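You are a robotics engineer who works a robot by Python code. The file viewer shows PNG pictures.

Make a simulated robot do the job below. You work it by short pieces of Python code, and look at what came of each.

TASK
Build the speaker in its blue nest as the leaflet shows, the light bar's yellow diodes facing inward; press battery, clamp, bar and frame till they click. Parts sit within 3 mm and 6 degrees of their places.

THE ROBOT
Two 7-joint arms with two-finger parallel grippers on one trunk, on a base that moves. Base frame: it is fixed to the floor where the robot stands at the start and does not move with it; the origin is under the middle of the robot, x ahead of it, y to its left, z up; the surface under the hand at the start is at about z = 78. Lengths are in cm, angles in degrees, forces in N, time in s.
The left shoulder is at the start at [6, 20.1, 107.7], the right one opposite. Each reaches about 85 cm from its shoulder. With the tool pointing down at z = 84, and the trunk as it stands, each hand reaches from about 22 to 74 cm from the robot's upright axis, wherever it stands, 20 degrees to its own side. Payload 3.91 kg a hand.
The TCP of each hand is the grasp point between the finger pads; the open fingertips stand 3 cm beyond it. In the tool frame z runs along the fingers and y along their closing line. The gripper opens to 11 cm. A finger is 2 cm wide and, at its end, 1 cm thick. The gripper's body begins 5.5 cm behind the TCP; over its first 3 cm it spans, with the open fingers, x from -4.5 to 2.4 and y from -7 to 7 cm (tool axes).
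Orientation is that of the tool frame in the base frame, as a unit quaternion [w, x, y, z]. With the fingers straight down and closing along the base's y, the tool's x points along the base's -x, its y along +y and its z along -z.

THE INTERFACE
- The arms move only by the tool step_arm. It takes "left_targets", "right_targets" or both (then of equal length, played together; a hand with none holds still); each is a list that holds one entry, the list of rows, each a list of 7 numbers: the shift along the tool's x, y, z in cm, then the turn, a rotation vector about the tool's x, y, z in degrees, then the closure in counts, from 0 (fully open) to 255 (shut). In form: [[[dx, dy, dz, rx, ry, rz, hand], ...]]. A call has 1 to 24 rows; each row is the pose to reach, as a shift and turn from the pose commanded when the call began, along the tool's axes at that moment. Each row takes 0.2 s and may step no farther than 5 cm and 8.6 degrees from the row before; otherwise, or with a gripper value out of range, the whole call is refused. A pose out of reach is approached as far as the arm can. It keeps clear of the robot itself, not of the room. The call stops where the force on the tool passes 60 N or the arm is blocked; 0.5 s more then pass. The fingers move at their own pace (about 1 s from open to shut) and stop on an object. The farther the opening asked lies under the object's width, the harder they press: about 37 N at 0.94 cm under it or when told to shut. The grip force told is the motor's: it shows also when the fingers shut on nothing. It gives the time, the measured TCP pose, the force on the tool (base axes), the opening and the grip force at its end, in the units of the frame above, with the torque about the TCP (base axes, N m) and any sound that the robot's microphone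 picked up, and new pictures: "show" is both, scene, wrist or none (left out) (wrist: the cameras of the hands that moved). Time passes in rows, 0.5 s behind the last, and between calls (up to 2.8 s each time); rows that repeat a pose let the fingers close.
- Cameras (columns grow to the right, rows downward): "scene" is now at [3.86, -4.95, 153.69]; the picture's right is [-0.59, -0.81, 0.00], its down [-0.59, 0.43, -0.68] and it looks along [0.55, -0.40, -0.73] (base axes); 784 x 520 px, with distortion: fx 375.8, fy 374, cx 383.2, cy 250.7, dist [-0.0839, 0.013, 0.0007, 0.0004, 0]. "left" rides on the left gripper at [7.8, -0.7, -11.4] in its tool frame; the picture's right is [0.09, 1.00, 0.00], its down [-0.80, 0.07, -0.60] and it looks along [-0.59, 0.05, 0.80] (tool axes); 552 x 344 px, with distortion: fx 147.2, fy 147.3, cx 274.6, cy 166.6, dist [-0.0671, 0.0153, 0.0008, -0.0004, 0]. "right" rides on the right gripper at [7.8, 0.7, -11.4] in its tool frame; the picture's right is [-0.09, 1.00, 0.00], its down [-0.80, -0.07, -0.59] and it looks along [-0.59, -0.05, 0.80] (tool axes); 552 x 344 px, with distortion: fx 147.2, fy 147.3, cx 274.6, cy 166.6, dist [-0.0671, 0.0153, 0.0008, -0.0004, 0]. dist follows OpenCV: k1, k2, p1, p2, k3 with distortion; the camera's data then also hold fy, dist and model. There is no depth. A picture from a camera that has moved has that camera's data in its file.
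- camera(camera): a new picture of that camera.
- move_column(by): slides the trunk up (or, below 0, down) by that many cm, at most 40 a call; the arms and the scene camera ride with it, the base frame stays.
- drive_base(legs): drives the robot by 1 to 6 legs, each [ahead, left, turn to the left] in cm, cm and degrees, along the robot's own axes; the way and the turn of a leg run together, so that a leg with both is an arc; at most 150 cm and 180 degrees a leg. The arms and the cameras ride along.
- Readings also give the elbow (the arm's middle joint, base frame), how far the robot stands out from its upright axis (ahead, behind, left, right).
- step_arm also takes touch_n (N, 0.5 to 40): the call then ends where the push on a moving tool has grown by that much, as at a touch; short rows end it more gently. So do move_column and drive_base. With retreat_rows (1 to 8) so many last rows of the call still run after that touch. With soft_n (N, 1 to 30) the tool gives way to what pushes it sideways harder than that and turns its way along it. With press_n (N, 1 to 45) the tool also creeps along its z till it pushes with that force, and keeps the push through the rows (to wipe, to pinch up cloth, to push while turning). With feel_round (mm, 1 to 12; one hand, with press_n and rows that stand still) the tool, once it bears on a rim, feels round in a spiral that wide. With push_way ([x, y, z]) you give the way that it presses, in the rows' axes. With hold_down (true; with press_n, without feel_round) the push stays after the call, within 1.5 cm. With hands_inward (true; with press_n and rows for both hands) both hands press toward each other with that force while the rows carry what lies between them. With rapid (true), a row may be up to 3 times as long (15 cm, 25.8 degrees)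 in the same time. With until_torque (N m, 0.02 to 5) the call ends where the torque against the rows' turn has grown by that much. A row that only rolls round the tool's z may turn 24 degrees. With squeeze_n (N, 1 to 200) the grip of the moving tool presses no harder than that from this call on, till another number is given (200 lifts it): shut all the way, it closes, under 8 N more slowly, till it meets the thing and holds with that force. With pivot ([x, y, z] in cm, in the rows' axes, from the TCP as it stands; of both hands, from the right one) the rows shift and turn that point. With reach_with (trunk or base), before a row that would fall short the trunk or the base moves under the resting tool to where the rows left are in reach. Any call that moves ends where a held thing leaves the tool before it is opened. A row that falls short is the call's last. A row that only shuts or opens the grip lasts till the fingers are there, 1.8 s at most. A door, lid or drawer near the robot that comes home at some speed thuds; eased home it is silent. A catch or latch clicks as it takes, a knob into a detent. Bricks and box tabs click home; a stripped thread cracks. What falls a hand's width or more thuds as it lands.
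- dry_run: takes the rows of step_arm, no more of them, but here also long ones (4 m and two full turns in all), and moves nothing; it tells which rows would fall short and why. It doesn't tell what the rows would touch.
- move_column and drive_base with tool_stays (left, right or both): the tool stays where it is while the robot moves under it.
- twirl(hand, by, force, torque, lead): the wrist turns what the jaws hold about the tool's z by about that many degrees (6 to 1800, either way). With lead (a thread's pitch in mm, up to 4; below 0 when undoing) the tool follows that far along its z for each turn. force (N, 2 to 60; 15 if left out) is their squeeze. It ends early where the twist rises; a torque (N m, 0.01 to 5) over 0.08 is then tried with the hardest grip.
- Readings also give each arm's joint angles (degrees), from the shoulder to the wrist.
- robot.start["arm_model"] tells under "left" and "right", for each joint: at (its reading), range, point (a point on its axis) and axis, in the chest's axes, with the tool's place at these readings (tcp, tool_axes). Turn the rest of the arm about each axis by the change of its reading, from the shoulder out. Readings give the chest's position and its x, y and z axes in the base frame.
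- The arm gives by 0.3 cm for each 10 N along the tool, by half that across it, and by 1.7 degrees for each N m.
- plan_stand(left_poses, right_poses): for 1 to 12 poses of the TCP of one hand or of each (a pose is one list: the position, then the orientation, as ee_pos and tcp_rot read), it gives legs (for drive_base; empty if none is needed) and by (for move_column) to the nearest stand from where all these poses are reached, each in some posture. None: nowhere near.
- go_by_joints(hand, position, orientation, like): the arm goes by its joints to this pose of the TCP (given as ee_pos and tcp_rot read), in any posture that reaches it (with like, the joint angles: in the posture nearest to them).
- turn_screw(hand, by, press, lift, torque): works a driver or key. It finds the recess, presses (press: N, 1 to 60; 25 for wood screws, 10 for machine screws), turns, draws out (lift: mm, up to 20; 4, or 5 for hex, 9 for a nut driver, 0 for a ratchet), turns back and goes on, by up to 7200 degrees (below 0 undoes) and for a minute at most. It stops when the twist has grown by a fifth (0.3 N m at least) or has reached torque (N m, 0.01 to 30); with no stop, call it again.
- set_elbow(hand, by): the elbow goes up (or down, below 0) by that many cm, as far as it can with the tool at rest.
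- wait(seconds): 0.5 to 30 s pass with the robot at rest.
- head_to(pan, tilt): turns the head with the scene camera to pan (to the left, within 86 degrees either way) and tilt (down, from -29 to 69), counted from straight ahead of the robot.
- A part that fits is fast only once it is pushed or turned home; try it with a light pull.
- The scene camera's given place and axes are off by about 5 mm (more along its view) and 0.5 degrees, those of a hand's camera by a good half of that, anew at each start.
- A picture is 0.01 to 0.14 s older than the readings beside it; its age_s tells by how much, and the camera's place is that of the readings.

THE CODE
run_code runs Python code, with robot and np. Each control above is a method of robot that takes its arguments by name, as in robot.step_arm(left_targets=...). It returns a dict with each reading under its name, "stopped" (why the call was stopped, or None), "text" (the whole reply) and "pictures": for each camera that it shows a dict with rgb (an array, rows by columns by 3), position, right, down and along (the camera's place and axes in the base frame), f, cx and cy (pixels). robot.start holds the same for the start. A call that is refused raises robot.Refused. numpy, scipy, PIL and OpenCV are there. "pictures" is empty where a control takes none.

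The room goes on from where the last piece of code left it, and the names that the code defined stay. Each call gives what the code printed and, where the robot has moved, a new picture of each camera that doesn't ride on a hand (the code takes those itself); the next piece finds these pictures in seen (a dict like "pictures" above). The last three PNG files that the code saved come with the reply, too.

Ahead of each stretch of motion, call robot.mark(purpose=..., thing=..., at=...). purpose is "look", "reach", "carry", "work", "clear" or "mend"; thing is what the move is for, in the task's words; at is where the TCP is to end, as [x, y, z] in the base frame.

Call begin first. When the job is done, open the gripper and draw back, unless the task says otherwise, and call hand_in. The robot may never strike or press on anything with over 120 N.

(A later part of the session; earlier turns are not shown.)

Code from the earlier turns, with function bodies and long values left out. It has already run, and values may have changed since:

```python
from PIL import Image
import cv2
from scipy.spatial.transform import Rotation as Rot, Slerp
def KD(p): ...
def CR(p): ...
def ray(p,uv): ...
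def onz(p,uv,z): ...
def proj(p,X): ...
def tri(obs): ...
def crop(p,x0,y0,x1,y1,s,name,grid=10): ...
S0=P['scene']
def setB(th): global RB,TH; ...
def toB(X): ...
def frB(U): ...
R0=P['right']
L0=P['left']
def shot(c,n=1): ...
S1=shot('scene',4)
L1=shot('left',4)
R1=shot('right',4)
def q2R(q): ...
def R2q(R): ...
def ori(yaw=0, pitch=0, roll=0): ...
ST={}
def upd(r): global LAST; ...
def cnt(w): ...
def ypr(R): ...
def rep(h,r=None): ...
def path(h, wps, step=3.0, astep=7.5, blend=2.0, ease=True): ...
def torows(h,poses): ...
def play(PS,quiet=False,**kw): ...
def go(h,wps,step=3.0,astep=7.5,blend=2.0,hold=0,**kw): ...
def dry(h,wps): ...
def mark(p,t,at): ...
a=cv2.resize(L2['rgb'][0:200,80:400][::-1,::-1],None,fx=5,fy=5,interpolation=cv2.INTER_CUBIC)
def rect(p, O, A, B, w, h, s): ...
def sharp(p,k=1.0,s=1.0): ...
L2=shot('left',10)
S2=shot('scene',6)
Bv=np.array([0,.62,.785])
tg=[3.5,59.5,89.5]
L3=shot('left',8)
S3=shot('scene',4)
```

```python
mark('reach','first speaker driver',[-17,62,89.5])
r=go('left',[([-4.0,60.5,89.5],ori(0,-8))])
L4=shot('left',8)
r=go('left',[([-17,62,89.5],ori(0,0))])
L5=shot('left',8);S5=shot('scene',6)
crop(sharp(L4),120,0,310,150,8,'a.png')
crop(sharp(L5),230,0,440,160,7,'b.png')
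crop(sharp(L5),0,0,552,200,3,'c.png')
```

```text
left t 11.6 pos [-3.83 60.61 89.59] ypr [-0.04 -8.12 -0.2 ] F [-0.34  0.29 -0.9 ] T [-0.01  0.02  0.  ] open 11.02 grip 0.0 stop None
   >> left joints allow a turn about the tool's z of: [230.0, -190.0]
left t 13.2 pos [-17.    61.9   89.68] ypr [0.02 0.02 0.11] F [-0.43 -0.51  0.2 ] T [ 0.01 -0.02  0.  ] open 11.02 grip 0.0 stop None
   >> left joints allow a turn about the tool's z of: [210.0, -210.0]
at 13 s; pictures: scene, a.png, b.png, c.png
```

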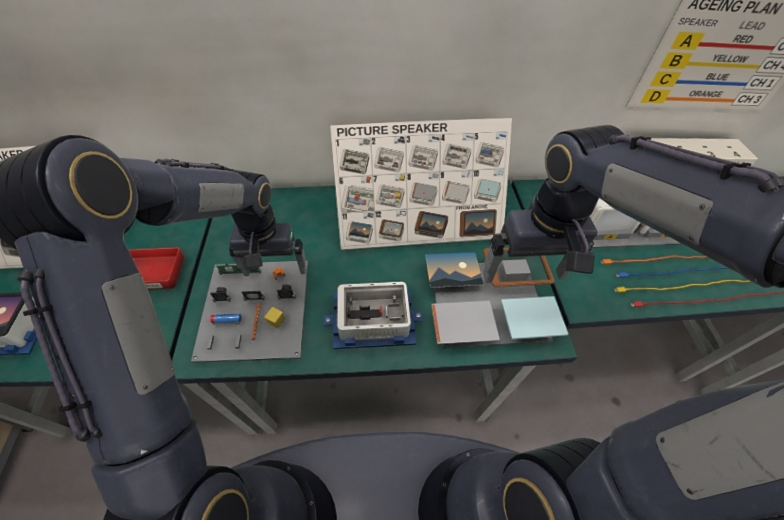

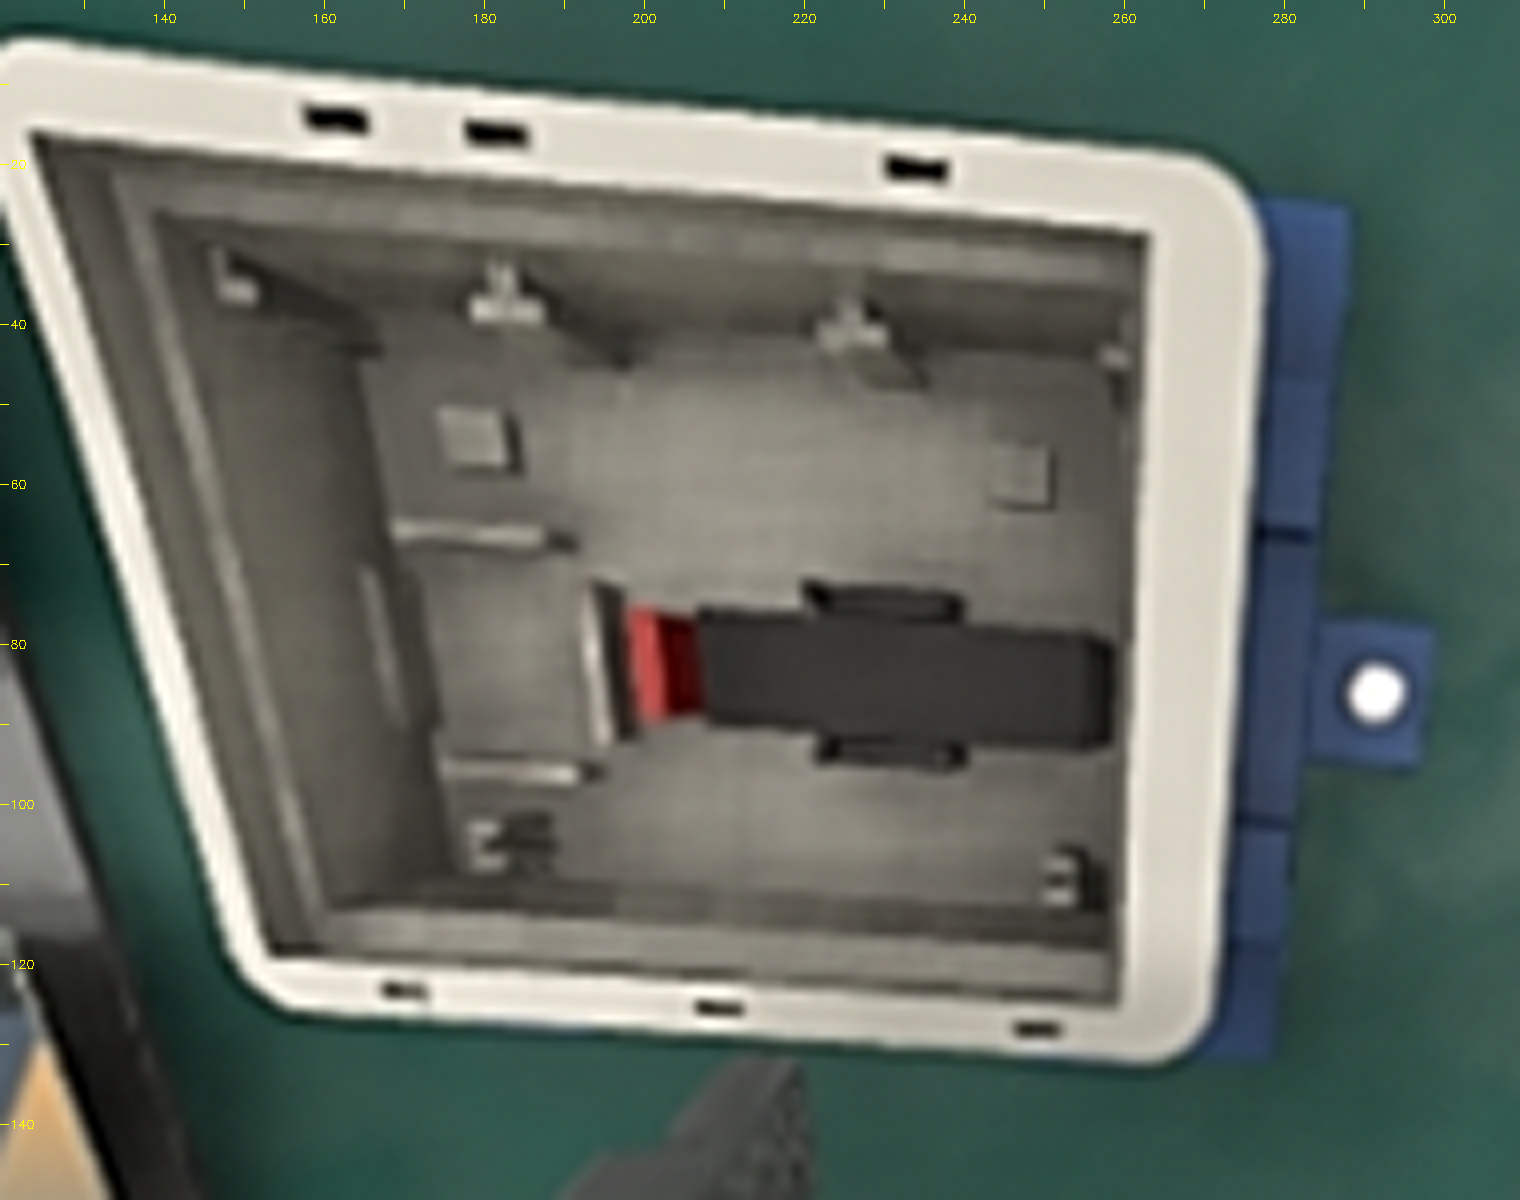

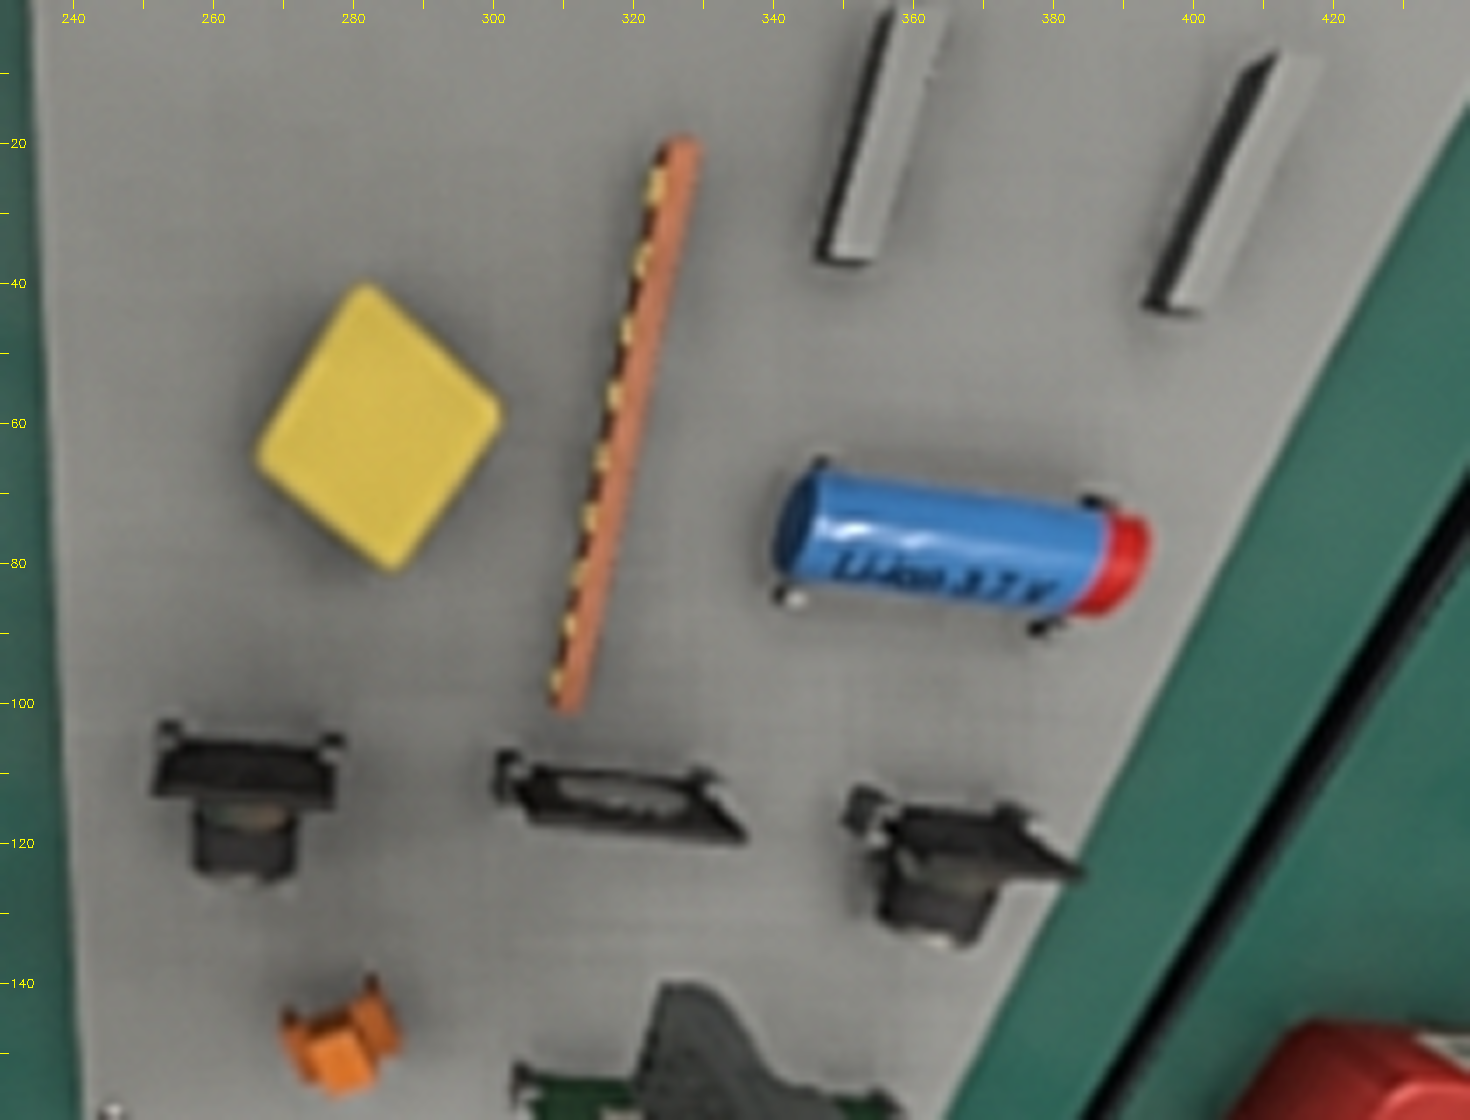

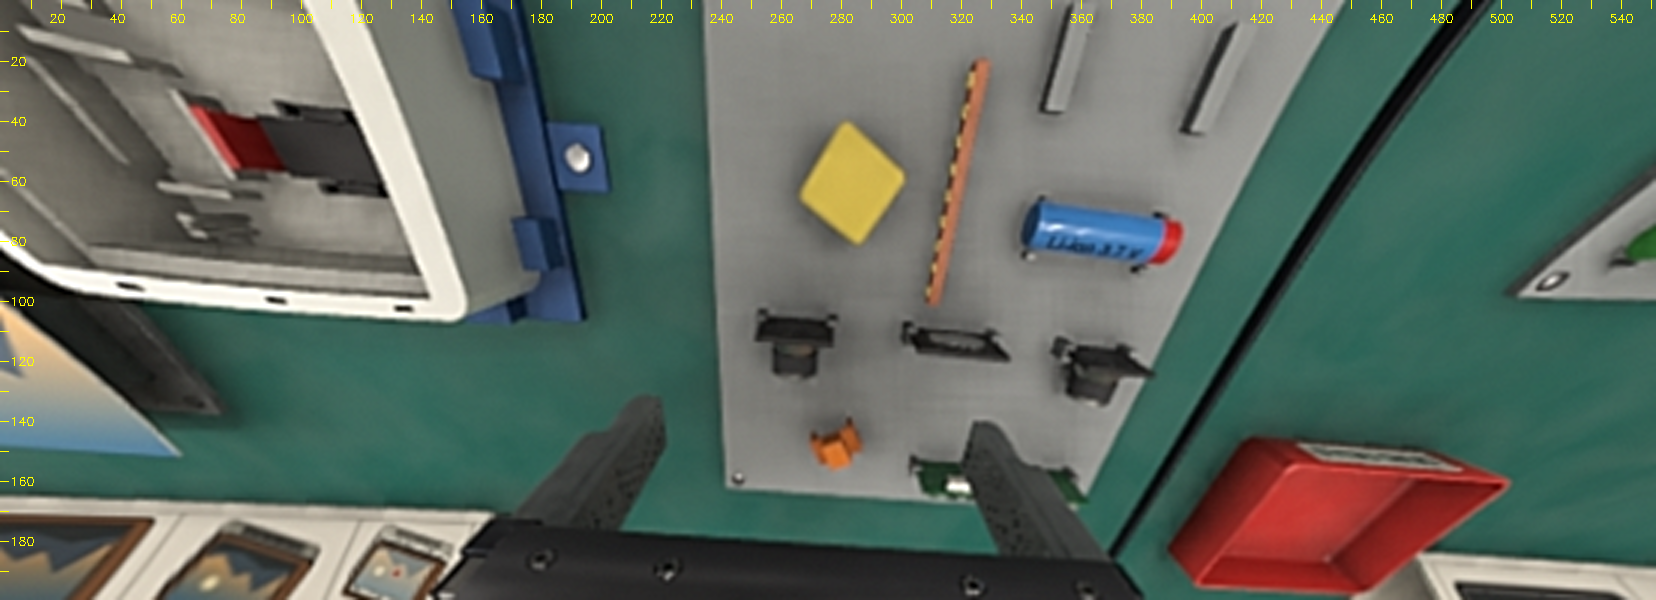

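```python
from scipy.optimize import least_squares
for p,c in [(L0,'left'),(L1,'left'),(L2,'left'),(L3,'left'),(L4,'left'),(L5,'left'),(S0,'scene'),(S1,'scene'),(S2,'scene'),(S3,'scene'),(S5,'scene'),(R0,'right'),(R1,'right')]: p['cam']=c
_shot=shot
def shot(c,n=6):
    p=_shot(c,n);p['cam']=c
    if c in ST: p['tool']=(ST[c][0].copy(),ST[c][1].copy())
    return p
print([toB(p['position']) for p in (S1,S2,S3,S5)],[p['along'].round(4).tolist() for p in (S1,S2,S3,S5)])
def cp(x0,y0,s): return lambda X,Y:[x0+X/s-.5,y0+Y/s-.5]
c3=cp(180,0,8);c4=cp(120,0,8);cS=cp(318,272,12)
sl={'f1':[c3(1026,389),c4(916,169),cS(473,663)],'f2':[c3(654,351),c4(497,134),cS(760,647)],'f3':[c3(511,338),c4(336,119),cS(866,641)],
'b1':[c3(1018,1146),c4(1037,1029),cS(380,161)],'b2':[c3(718,1126),c4(719,1008),cS(648,149)],'b3':[c3(412,1104),c4(404,991),cS(911,137)]}
X0={}
for k,v in sl.items():
    X,e=tri(list(zip([L3,L4],v[:2])));X0[k]=toB(X);print(k,toB(X),e, proj(S2,X)-v[2])
def blob(p,X,hw,hh,dark=True,it=4,pc=None):
    pc=pc or p
    X=np.array(X,float)
    for i in range(it):
        a,b=np.meshgrid(np.linspace(-hw,hw,41),np.linspace(-hh,hh,31))
        W=X+np.stack([a,b,0*a],-1); uv=proj(pc,frB(W)).astype(np.float32)
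        g=cv2.remap(p['rgb'].astype(np.float32).mean(2),uv[...,0],uv[...,1],cv2.INTER_CUBIC)
        if dark: g=-g
        w=np.clip(g-(g.max()+np.percentile(g,15))/2,0,None)
        if w.sum()==0: return None
        X=X+np.array([(w*a).sum(),(w*b).sum(),0])/w.sum()
    return proj(pc,frB(X))
OBS=[]
VW={'L3':L3,'L4':L4,'L5':L5,'L1':L1,'S2':S2,'S5':S5,'R1':R1}
for k,v in sl.items():
    for n,uv in zip(['L3','L4','S2','S5'],v+[v[2]]):
        p=VW[n];X=toB(onz(p,uv,X0[k][2]));b=blob(p,X,.6,.3);OBS.append((n,k,b));print(n,k,b-uv)
for k,uv in {'b1':[134,102.3],'b2':[91.5,99.6],'b3':[42.6,95]}.items():
    b=blob(L5,toB(onz(L5,uv,X0[k][2])),.6,.3);OBS.append(('L5',k,b));print(k,b-uv,proj(L5,frB(X0[k]))-b)
crop(sharp(L1),210,55,310,130,12,'a.png');crop(sharp(R1),320,80,420,155,12,'b.png');crop(sharp(S5,.6),185,255,315,365,11,'c.png')
```

```text
[array([  3.47,  14.84, 152.98]), array([  3.52,  14.89, 152.97]), array([  3.5 ,  14.9 , 152.97]), array([  3.42,  14.89, 152.97])] [[0.5507, -0.2706, -0.7896], [0.5506, -0.2702, -0.7898], [0.5505, -0.2702, -0.7899], [0.5504, -0.2707, -0.7898]]
f1 [ 0.85 48.9  84.2 ] [array([-0.1,  0.8]), array([-0. , -1.1])] [4.38 0.74]
f2 [ 5.64 48.91 84.1 ] [array([-0. ,  0.8]), array([-0.2, -1.1])] [4.3  1.12]
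f3 [ 7.46 48.91 84.06] [array([0. , 0.8]), array([-0.3, -1.1])] [4.53 1.3 ]
b1 [-0.69 58.83 84.22] [array([0. , 0.2]), array([ 0. , -0.2])] [4.16 1.21]
b2 [ 4.09 58.92 84.06] [array([0., 0.]), array([ 0., -0.])] [3.96 1.26]
b3 [ 8.95 58.99 83.96] [array([0. , 0.2]), array([-0. , -0.2])] [4.37 1.27]
L3 f1 [-0.06  0.09]
L4 f1 [-0.08  0.09]
S2 f1 [ 0.06 -0.05]
S5 f1 [ 0.16 -0.07]
L3 f2 [0.17 0.02]
L4 f2 [-0.33  0.05]
S2 f2 [ 0.26 -0.03]
S5 f2 [ 0.43 -0.05]
L3 f3 [0.23 0.1 ]
L4 f3 [0.16 0.08]
S2 f3 [-0.01  0.14]
S5 f3 [0.02 0.15]
L3 b1 [0.06 0.23]
L4 b1 [-0.01  0.08]
S2 b1 [ 0.04 -0.32]
S5 b1 [0.35 0.1 ]
L3 b2 [0.18 0.06]
L4 b2 [-0.13  0.12]
S2 b2 [0.24 0.12]
S5 b2 [0.25 0.11]
L3 b3 [0.05 0.14]
L4 b3 [-0.39 -0.  ]
S2 b3 [0.1 0.1]
S5 b3 [0.37 0.12]
b1 [0.05 0.1 ] [-1.46 -0.07]
b2 [-0.06  0.05] [0.1  0.11]
b3 [-0.11 -0.  ] [1.48 0.21]
at 13 s; pictures: a.png, b.png, c.png
```

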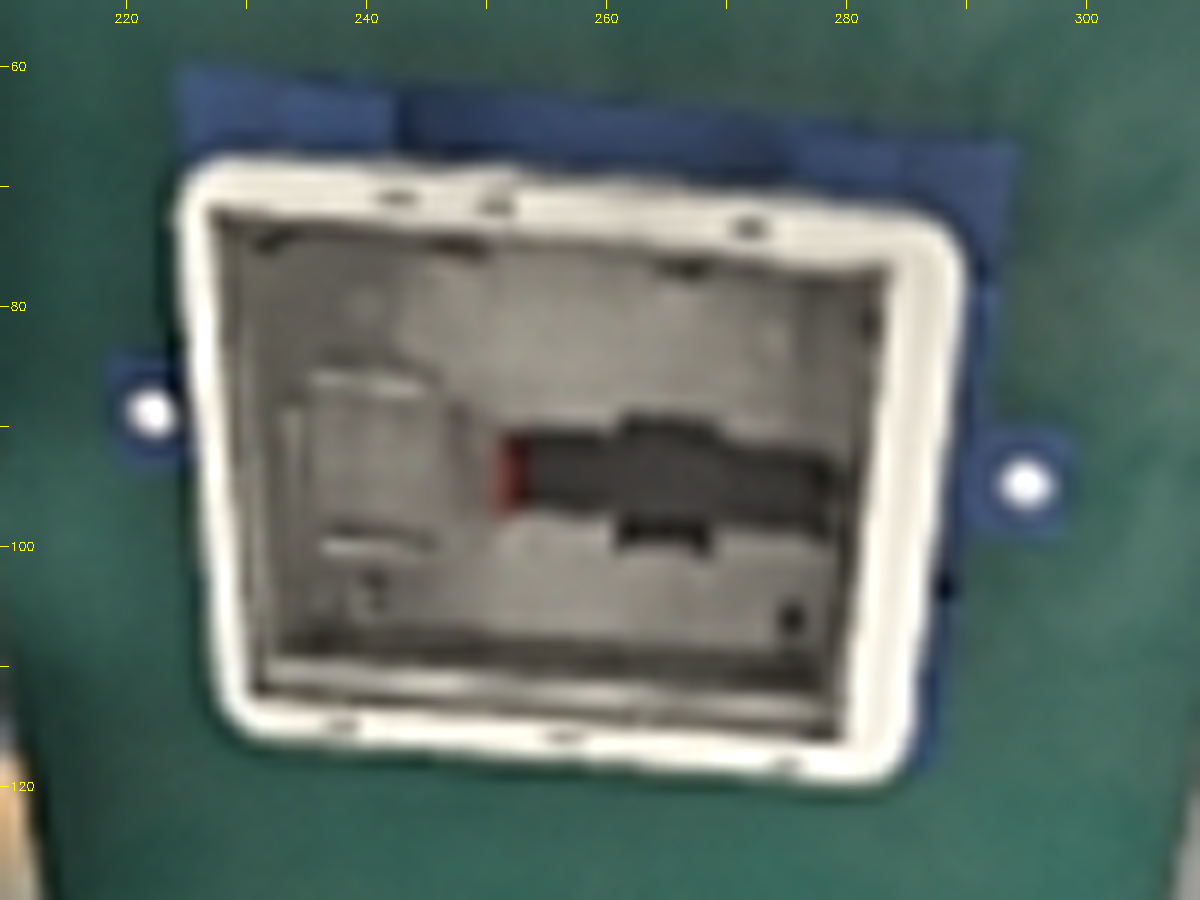

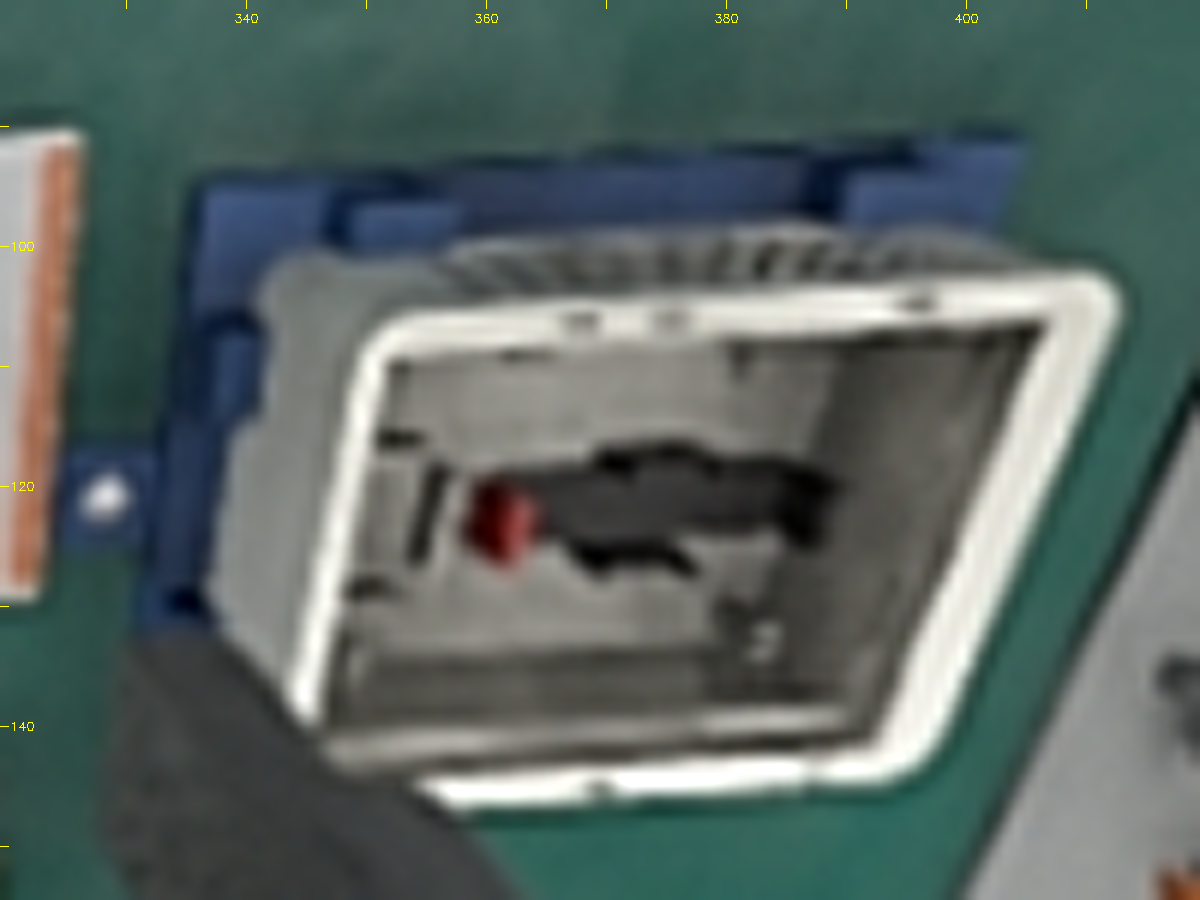

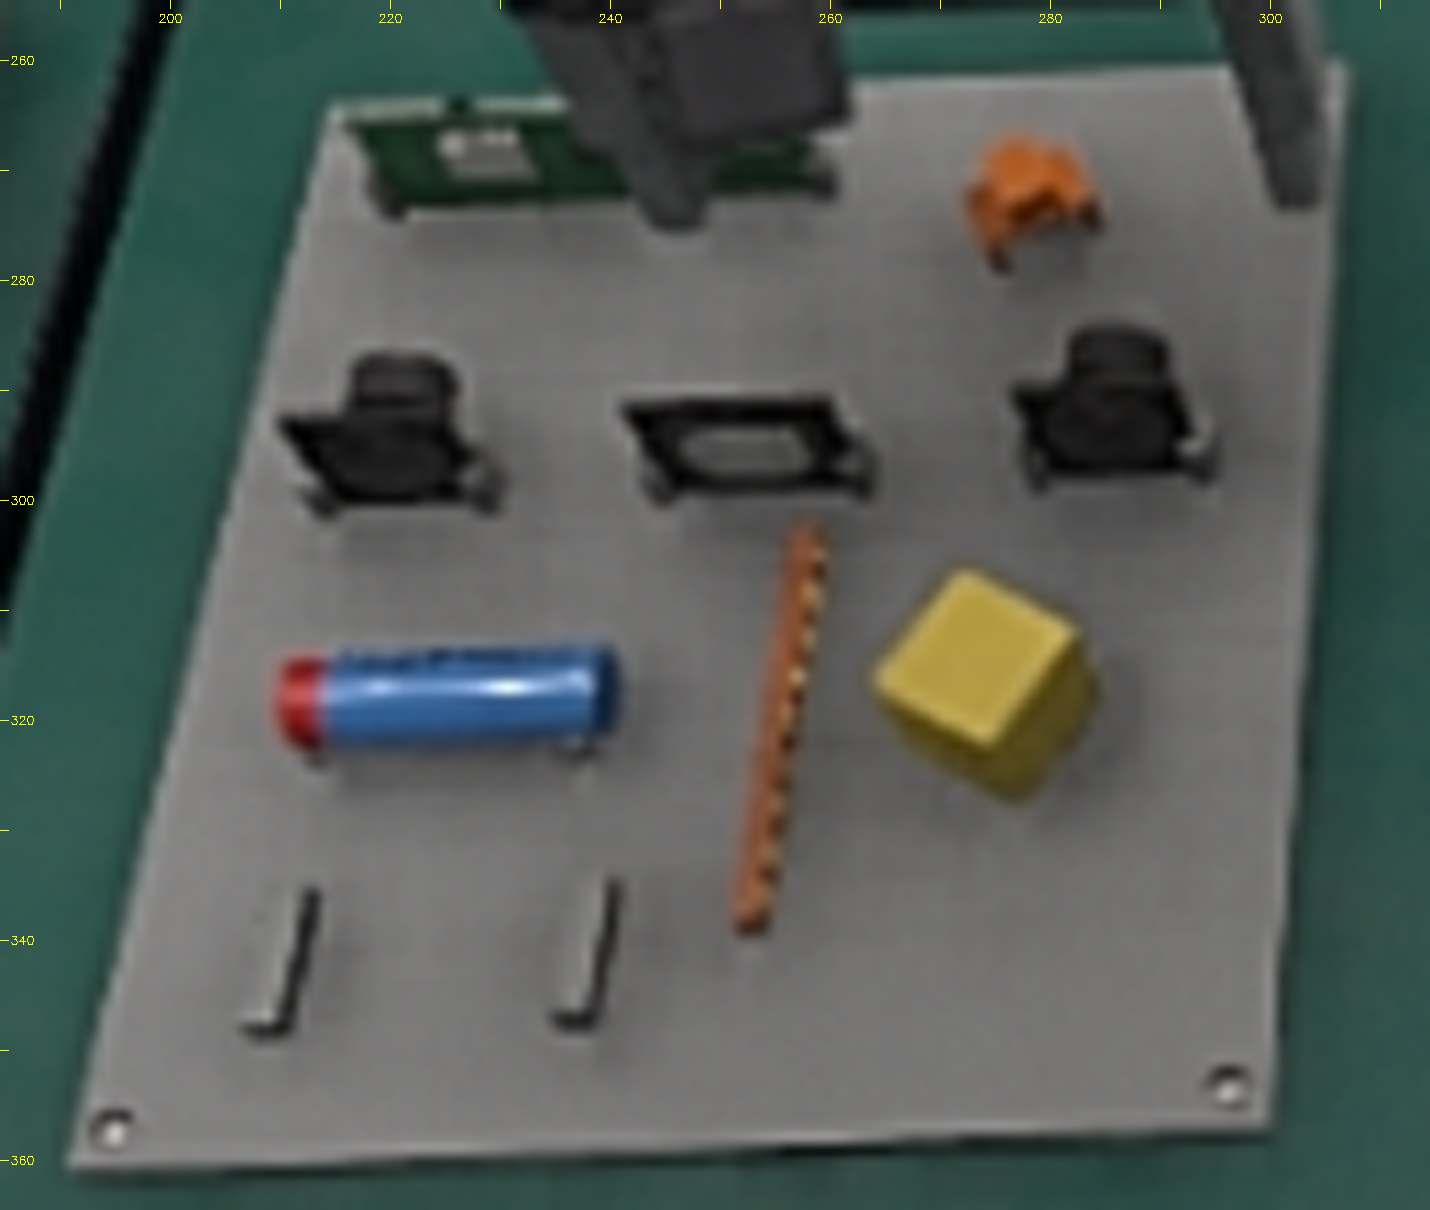

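```python
c1=cp(210,55,12);cR=cp(320,80,12);c5=cp(230,0,7);c5b=cp(0,0,3);cT=cp(185,255,11);cF=cp(0,0,3)
def add(n,c,d):
    for k,v in d.items(): OBS.append((n,k,np.array(c(*v))))
add('L1',c1,{'f1':(750,228),'f2':(496,205),'f3':(396,198),'b1':(787,765),'b2':(565,738),'b3':(342,725),'sL':(1026,483),'sR':(151,412)})
add('R1',cR,{'f1':(917,303),'f2':(671,320),'f3':(581,321),'b2':(600,789),'sR':(104,497)})
add('L3',c3,{'sL':(1263,834),'sR':(198,746),'iFL':(1224,451),'iFR':(234,355),'iBL':(1095,1127)})
add('L4',c4,{'sL':(1376,693),'iFL':(1151,234),'iFR':(28,129),'iBL':(1119,1007),'iBR':(269,955),'tab1':(1437,628),'tab2':(1420,769)})
add('L5',c5b,{'sL':(579,157),'iBL':(429,297),'tab1':(602,125),'tab2':(610,192),'tBR':(738,479)})
add('L5',c5,{'fo1':(366,281),'fo2':(505,410),'fo3':(394,574),'fo4':(253,460)})
add('S5',cT,{'fo1':(988,745),'fo2':(872,682),'fo3':(963,568),'fo4':(1079,631),'tFR':(1228,1086),'tFL':(115,1129)})
add('S2',cS,{'sL':(120,574),'sR':(1204,520),'iFL':(313,648),'iBL':(314,186),'iBR':(1022,155)})
add('L1',cF,{'tFR':(975,197),'tFL':(1206,228)})
add('R1',cF,{'tFR':(1310,255),'tFL':(1630,218)})
CAL={c:np.zeros(11) for c in('left','right','scene')}
def corr(p,c=None,d=None):
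    c=CAL[p['cam']] if c is None else c
    d=p.get('d',np.zeros(6)) if d is None else d
    U,_,Vt=np.linalg.svd(CR(p));R=U@Vt
    q=dict(p);q['position']=np.array(p['position'])+R@(c[:3]+d[:3]);R=R@Rot.from_rotvec(np.radians(c[3:6]+d[3:])).as_matrix()
    q['right'],q['down'],q['along']=R.T
    q['f']=p['f']*(1+c[6]);q['fy']=p['fy']*(1+c[6]+c[10]);q['cx']=p['cx']+c[7];q['cy']=p['cy']+c[8];q['dist']=np.array(p['dist'])+np.array([c[9],0,0,0,0])
    return q
RIM=['f1','f2','f3','b1','b2','b3','iFL','iFR','iBL','iBR']
def BA(intr=1.0,vp=.04,vr=.08,verbose=True,extra=None):
    global PTS
    ks=sorted({k for _,k,_ in OBS});vs=sorted({n for n,_,_ in OBS});cs=list(CAL)
    ks=[k for k in ks if sum(kk==k for _,kk,_ in OBS)>1]
    x0=np.r_[np.zeros(33+6*len(vs)),np.concatenate([toB(tri([(VW[n],uv) for n,kk,uv in OBS if kk==k])[0]) for k in ks])]
    by={n:([ks.index(k) for nn,k,_ in OBS if nn==n and k in ks],np.array([uv for nn,k,uv in OBS if nn==n and k in ks]),np.array([.2 if k[0] in 'fb' and len(k)==2 else .4 for nn,k,uv in OBS if nn==n and k in ks])) for n in vs}
    pr={'left':[.2]*3+[.25]*3,'right':[.2]*3+[.25]*3,'scene':[.4,.4,.7]+[.4]*3}
    def f(x,out=False):
        C=dict(zip(cs,x[:33].reshape(3,11)));D=dict(zip(vs,x[33:33+6*len(vs)].reshape(-1,6)));X=x[33+6*len(vs):].reshape(-1,3)
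        res=[];E={}
        for n in vs:
            i,uv,sg=by[n];e=proj(corr(VW[n],C[VW[n]['cam']],D[n]),frB(X[i]))-uv;E[n]=e;res.append((e/sg[:,None]).ravel())
            res.append(D[n]/np.array([vp]*3+[vr]*3))
        for c in cs: res.append(C[c]/np.array(pr[c]+[.004*intr,.8*intr,.8*intr,.003*intr,.001*intr]))
        z=X[[ks.index(k) for k in RIM],2];res.append((z-z.mean())/.015)
        if extra: res.append(extra(C))
        return (C,D,X,E) if out else np.concatenate(res)
    s=least_squares(f,x0,x_scale='jac',loss='soft_l1',f_scale=2);C,D,X,E=f(s.x,True)
    sd=np.sqrt(np.diag(np.linalg.inv(s.jac.T@s.jac)))
    CAL.update(C);PTS=dict(zip(ks,X))
    for n in vs: VW[n]['d']=D[n]
    print('cost',2*s.cost,len(s.fun)-len(s.x))
    for i,c in enumerate(cs): print(c,np.round(C[c],3).tolist(),'sd',sd[11*i:11*i+6])
    if verbose:
        for n in vs: print(n,D[n],'rms',np.sqrt((E[n]**2).mean()).round(2))
        for k in ks: print(k,PTS[k],end='; ')
BA()
```

```text
cost 54.975846171731334 100
left [0.214, 0.091, -0.043, 0.044, -0.044, 0.172, 0.001, -0.36, -0.13, -0.0, -0.0] sd [0.19 0.16 0.17 0.18 0.15 0.15]
right [-0.182, 0.014, 0.253, -0.039, 0.063, -0.44, 0.003, 0.364, 0.203, -0.002, 0.0] sd [0.19 0.17 0.21 0.22 0.2  0.2 ]
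scene [0.041, 0.126, -0.075, -0.046, 0.365, -0.234, -0.0, -0.116, -0.021, 0.0, -0.0] sd [0.29 0.3  0.37 0.23 0.23 0.18]
L1 [ 0.01 -0.01  0.    0.01  0.    0.03] rms 0.16
L3 [-0.02 -0.03  0.06 -0.01 -0.02 -0.  ] rms 0.14
L4 [ 0.03  0.   -0.08  0.04  0.01  0.02] rms 0.1
L5 [-0.01  0.04  0.   -0.04  0.01 -0.03] rms 0.07
R1 [-0.01  0.    0.01 -0.    0.01 -0.03] rms 0.17
S2 [-0.  0.  0. -0.  0. -0.] rms 0.13
S5 [ 0.    0.   -0.    0.    0.01 -0.01] rms 0.1
b1 [-0.96 58.92 84.14]; b2 [ 3.85 58.94 84.14]; b3 [ 8.66 58.96 84.15]; f1 [ 0.59 48.88 84.14]; f2 [ 5.39 48.91 84.15]; f3 [ 7.16 48.91 84.15]; fo1 [-17.07  52.09  81.26]; fo2 [-19.44  53.51  81.36]; fo3 [-18.    56.    81.32]; fo4 [-15.53  54.55  81.24]; iBL [-2.15 58.45 84.15]; iBR [10.59 58.52 84.15]; iFL [-2.15 49.27 84.15]; iFR [10.7  49.31 84.14]; sL [-6.15 53.82 78.43]; sR [13.9  53.9  78.53]; tFL [-33.72  45.91  78.6 ]; tFR [-12.44  46.1   78.4 ]; tab1 [-7.13 52.66 77.96]; tab2 [-7.14 55.01 78.15];
at 13 s; pictures: none, as the robot has not moved
```

```python
L5b=shot('left',8)
print(L5['position'],L5b['position'],L5['along'].tolist(),L5b['along'].tolist(),L5['right'].tolist(),L5b['right'].tolist())
def shift(a,b,box):
    x0,y0,x1,y1=box
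    A=cv2.cvtColor(a['rgb'],cv2.COLOR_RGB2GRAY)[y0:y1,x0:x1].astype(np.float32);B=cv2.cvtColor(b['rgb'],cv2.COLOR_RGB2GRAY)[y0:y1,x0:x1].astype(np.float32)
    return cv2.findTransformECC(A,B,np.eye(2,3,dtype=np.float32),cv2.MOTION_TRANSLATION)[1][:,2]
print(shift(L5,L5b,(240,20,400,130)))
for i in range(4):
    q=robot.camera(camera='left');p=q['pictures']['left'];print(p['position'],p['age_s'],shift(L5,p,(240,20,400,130)))
print(q.keys())
def camT(p,c=None):
    t,R=p['tool'];q=corr(p,c,np.zeros(6));return R.T@(toB(q['position'])-t),R.T@RB.T@CR(q)
print(camT(L5b,np.zeros(11)),camT(L5b))
def gam(p,g=.6):
    q=dict(p);q['rgb']=(255*(p['rgb']/255.)**g).astype(np.uint8);return q
crop(gam(sharp(L2)),165,115,380,200,7,'a.png')
crop(gam(sharp(L5b),.5),245,95,395,160,11,'b.png')
```

```text
[ 55.99  -6.31 100.92] [ 55.99  -6.31 100.92] [0.5673, -0.1869, -0.802] [0.5673, -0.1869, -0.802] [0.3104, 0.9506, -0.002] [0.3104, 0.9506, -0.002]
[0. 0.]
[ 55.99  -6.31 100.92] 0.028 [-0.01  0.  ]
[ 55.99  -6.31 100.92] 0.028 [-0. -0.]
[ 55.99  -6.31 100.92] 0.028 [-0.   -0.01]
[ 55.99  -6.31 100.92] 0.028 [ 0. -0.]
dict_keys(['stopped', 'text', 'taken', 'pictures'])
(array([  7.95,  -0.76, -11.24]), array([[ 0.09, -0.8 , -0.59],
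       [ 1.  ,  0.07,  0.05],
       [ 0.  , -0.6 ,  0.8 ]])) (array([  7.92,  -0.54, -11.33]), array([[ 0.09, -0.8 , -0.59],
       [ 1.  ,  0.07,  0.05],
       [-0.  , -0.6 ,  0.8 ]]))
at 13 s; pictures: a.png, b.png
```

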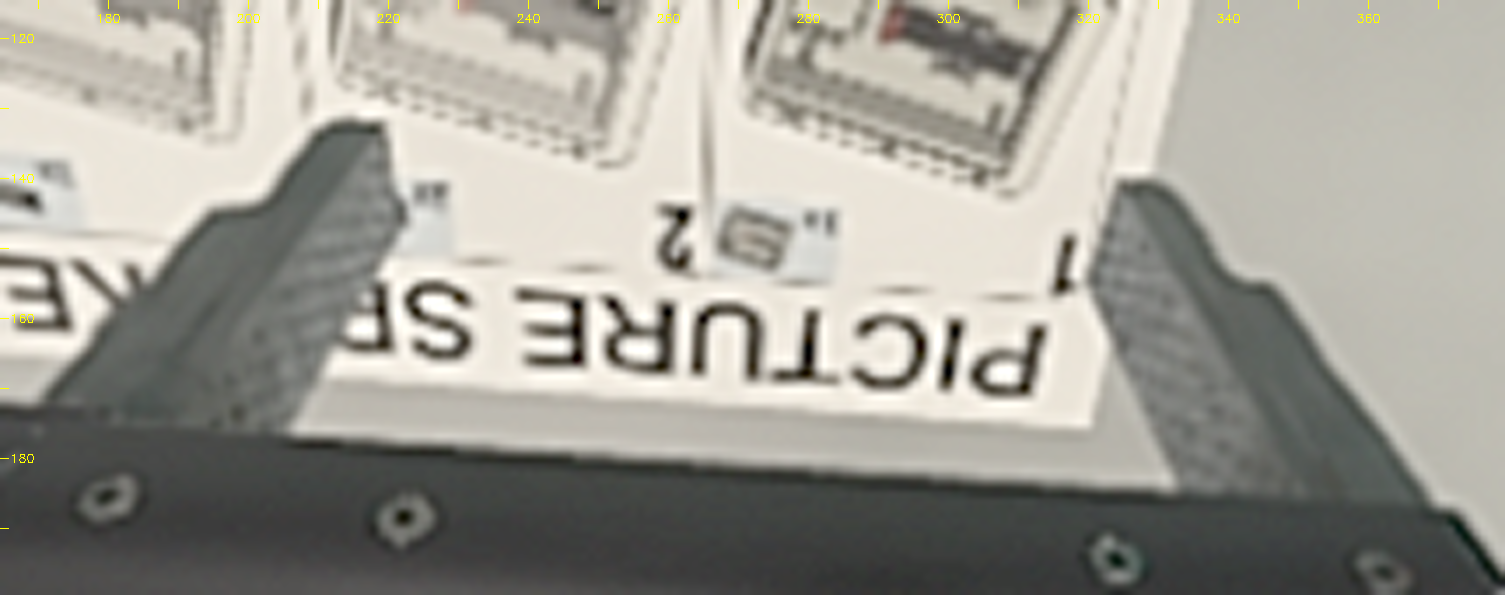

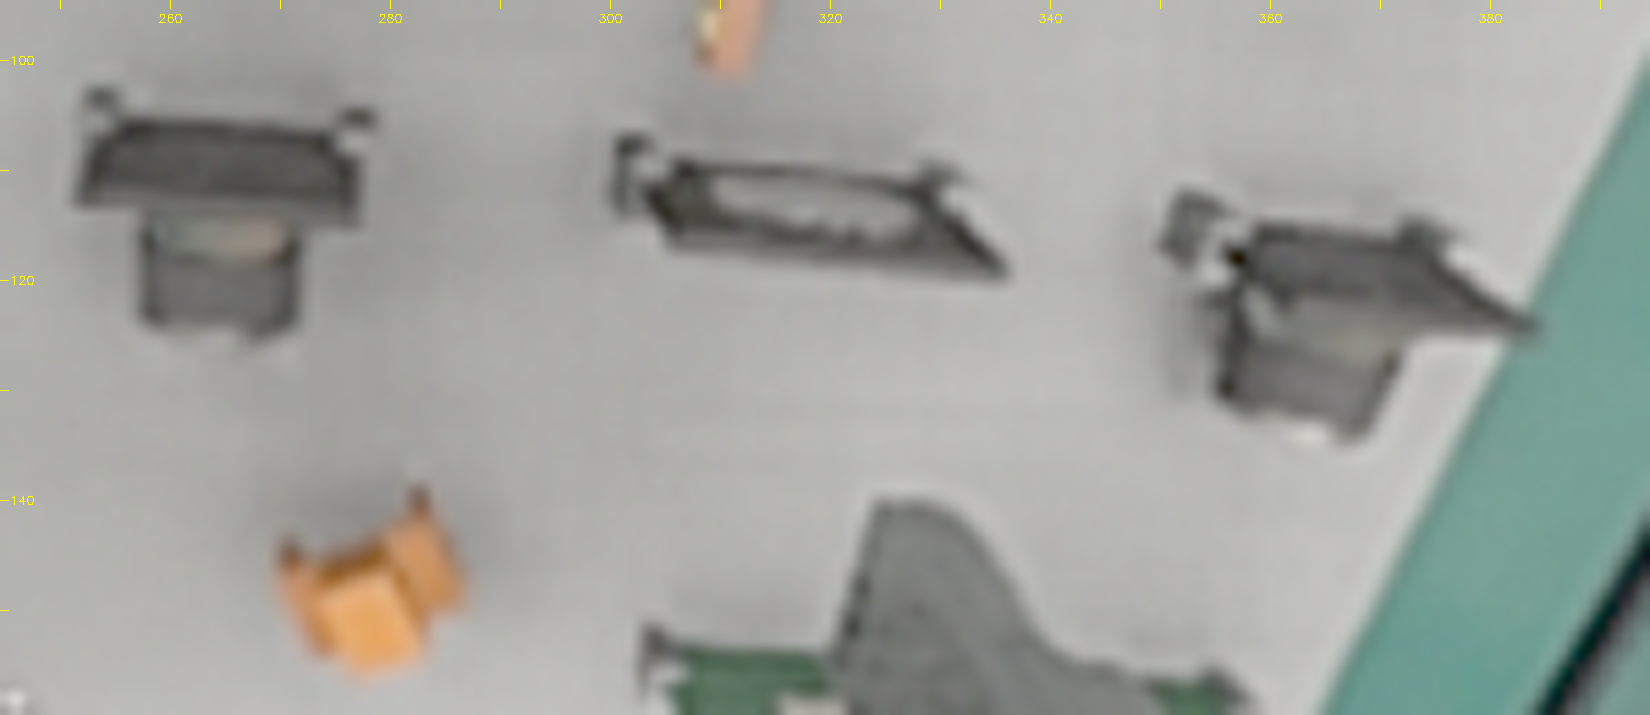

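```python
NOM={}
for h,pp,rr,sg in [('left',[L0,L5b],[robot.start,LAST],-1),('right',[R0],[robot.start],1)]:
    Rs=[q2R(r_[h+'_tcp_rot']).T@CR(p) for p,r_ in zip(pp,rr)]
    for R in Rs: print(h,np.round(R,4).tolist())
    NOM[h]=(np.array([7.8,.68*sg,-11.4]),Rot.from_matrix(Rs).mean().as_matrix())
def mount(h,c=None):
    c=CAL[h] if c is None else c;t,R=NOM[h];return t+R@c[:3],R@Rot.from_rotvec(np.radians(c[3:6])).as_matrix()
def toolof(q,c=None):
    # q: corrected picture
    t,R=mount(q['cam'],c);Rt=RB.T@CR(q)@R.T;return toB(q['position'])-Rt@t,Rt
def projT(p,X,c=None):
    q=corr(p,c);t,R=toolof(q,c);return proj(q,frB(t+np.array(X,float)@R.T))
for p in (L1,L3,L4,L5):
    a=toolof(corr(p,d=np.zeros(6)));b=toolof(corr(p));print(a[0],ypr(a[1]),b[0],ypr(b[1]))
def view(p,box,s,name,lines=(),pts=(),g=.75,k=.8,tool=False):
    x0,y0,x1,y1=[int(v) for v in box];x0=max(x0,0);y0=max(y0,0)
    crop(gam(sharp(p,k),g),x0,y0,x1,y1,s,name);a=np.array(Image.open(name))
    q=corr(p);P_=(lambda X:projT(p,X)) if tool else (lambda X:proj(q,frB(X)))
    for L in lines:
        col=(0,255,255)
        if isinstance(L,tuple): L,col=L
        L=np.array(L,float);Ld=np.concatenate([np.linspace(a_,b_,8) for a_,b_ in zip(L,L[1:])])
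        uv=(P_(Ld)-[x0,y0]+.5)*s-.5;cv2.polylines(a,[np.round(uv*16).astype(np.int32)],False,col,1,cv2.LINE_AA,4)
    for X in pts:
        uv=(P_(np.array([X]))[0]-[x0,y0]+.5)*s-.5;cv2.circle(a,tuple(int(round(v)) for v in uv),3,(255,0,255),-1)
    Image.fromarray(a).save(name)
def rc(u0,u1,v0,v1,z): return [[u0,v0,z],[u1,v0,z],[u1,v1,z],[u0,v1,z],[u0,v0,z]]
def bx(u0,u1,v0,v1,z0,z1): return [rc(u0,u1,v0,v1,z0),rc(u0,u1,v0,v1,z1)]+[[[u,v,z0],[u,v,z1]] for u in(u0,u1) for v in(v0,v1)]
view(L2,(165,115,380,200),7,'a.png',bx(-1,1,5.51,6.51,-3,3)+bx(-1,1,-6.51,-5.51,-3,3),tool=True)
def T2(*obs):
    X,e=tri([(corr(p),uv) for p,uv in obs]);return toB(X),np.abs(np.array(e)).max()
for n,a,b in [('Tleft bar mid',(889,519),(853,334)),('Tright bar mid',(576,490),(507,308)),('Tright stem',(574,450),(503,262)),('Tleft stem',(893,481),(851,297)),('R lip',(329,468),(238,290)),
 ('padL',(980,637),(1019,474)),('padR',(470,593),(474,435)),('red top',(637,801),(647,663)),('fence L',(568,797),(596,663)),('fence F end',(541,684),(547,538)),('fence B end',(538,897),(581,774)),
 ('postL f',(994,993),(1063,866)),('postL b',(992,1021),(1060,897)),('postR f',(453,949),(486,828)),('postR b',(453,980),(489,861)),('ledge in FR',(294,409),(155,211)),('floor FR',(368,478),(345,312)),('floor BR',(385,1005),(452,872)),('ledge in BR',(322,1018),(327,908)),
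 ('T bottom',(622,537),(634,369)),('clipF L',(921,744),(965,592)),('clipF R',(782,730),(802,579)),('clipB L',(902,903),(968,771)),('clipB R',(772,895),(816,764))]:
    print(n,T2((L3,c3(*a)),(L4,c4(*b))))
```

```text
left [[0.0876, -0.7999, -0.5937], [0.9961, 0.069, 0.054], [-0.0023, -0.5961, 0.8029]]
left [[0.0889, -0.799, -0.5947], [0.996, 0.0713, 0.0531], [0.0, -0.5971, 0.8021]]
right [[-0.0875, -0.7991, -0.5947], [0.9961, -0.0717, -0.0502], [-0.0024, -0.5969, 0.8023]]
[ -0.03  54.32 110.98] [ 0.12 -0.24 -0.02] [ -0.04  54.31 110.97] [ 0.1  -0.25 -0.04]
[ 3.48 59.44 89.61] [ -0.09 -12.13   0.26] [ 3.5  59.44 89.54] [ -0.1  -12.12   0.28]
[-3.78 60.45 89.35] [ 0.02 -8.18 -0.07] [-3.81 60.4  89.42] [ 0.   -8.22 -0.08]
[-16.91  61.76  89.53] [0.06 0.06 0.17] [-16.91  61.8   89.55] [0.09 0.1  0.19]
Tleft bar mid (array([ 1.97, 50.05, 81.94]), np.float64(0.1))
Tright bar mid (array([ 6.6 , 50.08, 82.04]), np.float64(0.2))
Tright stem (array([ 6.68, 49.53, 81.82]), np.float64(0.1))
Tleft stem (array([ 1.97, 49.6 , 81.96]), np.float64(0.4))
R lip (array([10.22, 50.07, 82.01]), np.float64(0.2))
padL (array([ 0.02, 51.22, 79.82]), np.float64(0.0))
padR (array([ 8.68, 51.2 , 79.49]), np.float64(0.2))
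red top (array([ 5.57, 54.3 , 81.22]), np.float64(0.1))
fence L (array([ 6.85, 54.34, 80.22]), np.float64(0.0))
fence F end (array([ 7.33, 52.61, 80.33]), np.float64(0.0))
fence B end (array([ 7.34, 56.05, 80.24]), np.float64(0.1))
postL f (array([-0.92, 56.96, 80.8 ]), np.float64(0.1))
postL b (array([-0.91, 57.42, 81.04]), np.float64(0.1))
postR f (array([ 8.68, 56.93, 81.06]), np.float64(0.1))
postR b (array([ 8.66, 57.44, 81.17]), np.float64(0.1))
ledge in FR (array([10.4 , 49.57, 82.93]), np.float64(0.1))
floor FR (array([10.35, 49.68, 79.53]), np.float64(0.4))
floor BR (array([10.27, 58.06, 79.68]), np.float64(1.3))
ledge in BR (array([10.44, 58.  , 82.85]), np.float64(0.3))
T bottom (array([ 6.19, 50.11, 79.1 ]), np.float64(0.2))
clipF L (array([ 0.83, 52.96, 80.04]), np.float64(0.2))
clipF R (array([ 3.26, 52.98, 80.61]), np.float64(0.2))
clipB L (array([ 0.82, 55.62, 79.97]), np.float64(0.1))
clipB R (array([ 3.2 , 55.65, 80.63]), np.float64(0.1))
at 13 s; pictures: a.png
```

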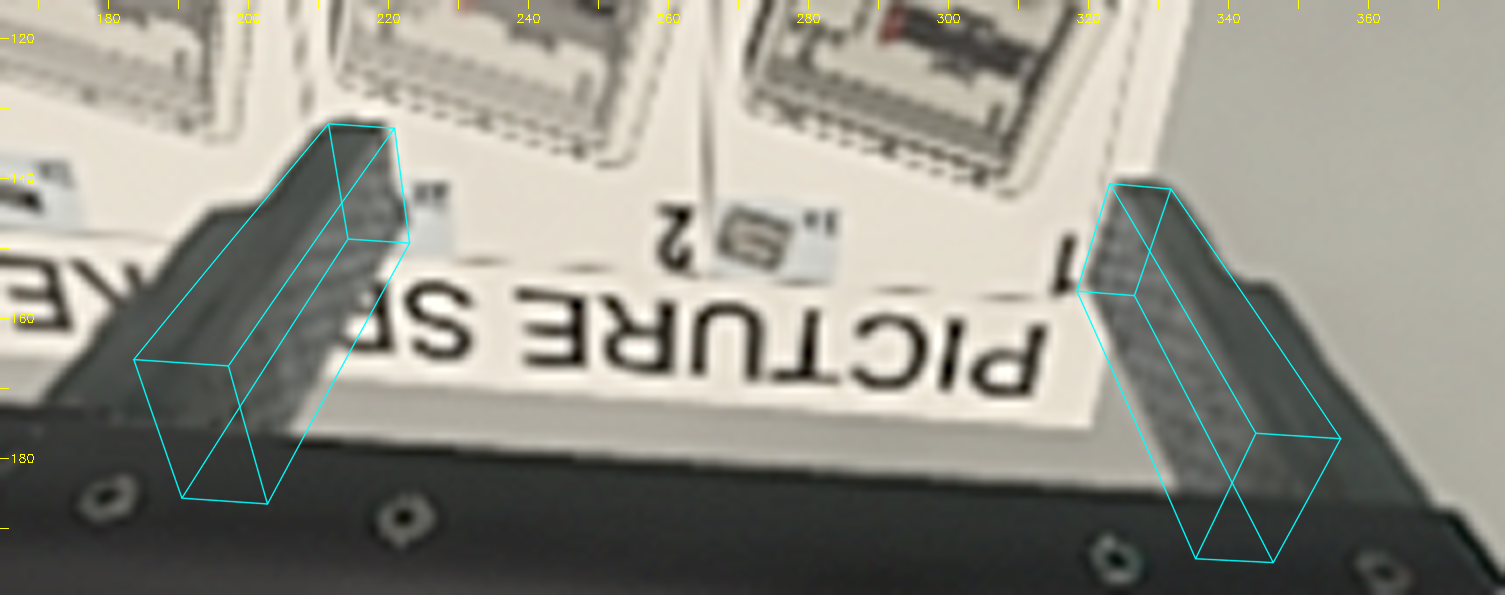

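```python
def ortho(p,u0,u1,v0,v1,z,s,g=.7,k=1.0,lines=(),grid=.5,norm=True,plane='z'):
    q=corr(gam(sharp(p,k),g))
    if plane=='z': a=rect(q,[u0,v0,z],[1,0,0],[0,1,0],u1-u0,v1-v0,s)
    elif plane=='v': a=rect(q,[u0,z,v0],[1,0,0],[0,0,1],u1-u0,v1-v0,s)
    else: a=rect(q,[z,u0,v0],[0,1,0],[0,0,1],u1-u0,v1-v0,s)
    if norm:
        m=a.max(2)>0;lo,hi=np.percentile(a[m],[.2,99.8]);a=np.clip((a-lo)/(hi-lo)*255,0,255).astype(np.uint8)
    a=np.ascontiguousarray(a);H=a.shape[0]
    for u in np.arange(np.ceil(u0/grid)*grid,u1,grid):
        for v in np.arange(np.ceil(v0/grid)*grid,v1,grid):
            w=abs(u-round(u))<1e-6 and abs(v-round(v))<1e-6
            cv2.circle(a,(int(round((u-u0)*s-.5)),int(round((v1-v)*s-.5))),2 if w else 1,(255,255,0) if w else (0,255,255),-1)
    for u in range(int(np.ceil(u0)),int(np.ceil(u1))): cv2.putText(a,str(u),(int((u-u0)*s)-8,12),0,.42,(255,0,255),1)
    for v in range(int(np.ceil(v0)),int(np.ceil(v1))): cv2.putText(a,str(v),(0,int((v1-v)*s)+4),0,.42,(255,0,255),1)
    for L in lines:
        L=np.array(L,float);uv=np.c_[(L[:,0]-u0)*s-.5,(v1-L[:,1])*s-.5];cv2.polylines(a,[np.round(uv*16).astype(np.int32)],False,(255,0,0),1,cv2.LINE_AA,4)
    return a
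def sv(n,*ims,ax=0):
    m=max(i.shape[1-ax] for i in ims)
    ims=[np.pad(i,((0,m-i.shape[0]) if ax else (0,0),(0,0) if ax else (0,m-i.shape[1]),(0,0))) for i in ims]
    Image.fromarray(np.concatenate(ims,ax)).save(n)
sv('a.png',ortho(L3,-3,11.5,48.3,52.3,82.0,110),ortho(L4,-3,11.5,48.3,52.3,82.0,110))
cD=cp(245,95,11)
for n,a,b in [('d1 top R back',(76,207),(1182,378)),('d1 top L back',(360,229),(1008,382)),('rad top L back',(1012,282),(619,400)),('rad top R back',(668,247),(830,394)),('d2 top L',(1540,330),(276,420)),('d1 bot mid',(225,119),(1120,478)),('rad bot mid',(800,168),(760,494)),('d2 bot mid',(1325,228),(405,508))]:
    print(n,T2((L5,cD(*a)),(S5,cT(*b))))
L5b['d']=L5['d']
sv('b.png',ortho(L5b,-33,-13,58.5,64.5,81.3,80),ortho(S5,-33,-13,58.5,64.5,81.3,80))
def onT(p,uv,ax,val):
    q=corr(p);t,R=toolof(q);o=R.T@(toB(q['position'])-t);d=toB(ray(q,uv))@R
    return o+d*((val-o[ax])/d[:,ax])[:,None]
cA=cp(165,115,7)
print(onT(L2,[cA(*a) for a in [(384,121),(325,124),(270,203),(213,210),(45,400),(1120,180),(1165,186),(1228,272),(1275,285),(1428,505)]],0,1))
print(onT(L2,[cA(*a) for a in [(408,215),(290,432),(1088,282),(1177,490)]],0,-1))
```

```text
d1 top R back (array([-13.98,  60.06,  81.63]), np.float64(0.1))
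d1 top L back (array([-17.37,  59.87,  82.07]), np.float64(0.2))
rad top L back (array([-25.3 ,  59.81,  81.96]), np.float64(0.3))
rad top R back (array([-21.02,  59.8 ,  81.95]), np.float64(0.1))
d2 top L (array([-32.46,  59.77,  81.66]), np.float64(0.3))
d1 bot mid (array([-15.66,  59.54,  78.81]), np.float64(0.5))
rad bot mid (array([-23.4 ,  59.62,  78.43]), np.float64(0.2))
d2 bot mid (array([-30.87,  59.51,  78.65]), np.float64(0.5))
[[ 1.   -5.74  3.23]
 [ 1.   -6.56  2.99]
 [ 1.   -6.41  0.47]
 [ 1.   -7.05  0.2 ]
 [ 1.   -7.05 -3.73]
 [ 1.    5.73  3.17]
 [ 1.    6.44  3.09]
 [ 1.    6.51  0.51]
 [ 1.    7.09  0.26]
 [ 1.    7.02 -4.01]]
[[-1.   -5.79  3.91]
 [-1.   -5.71 -1.74]
 [-1.    5.79  3.33]
 [-1.    5.67 -1.78]]
at 13 s; pictures: a.png, b.png
```

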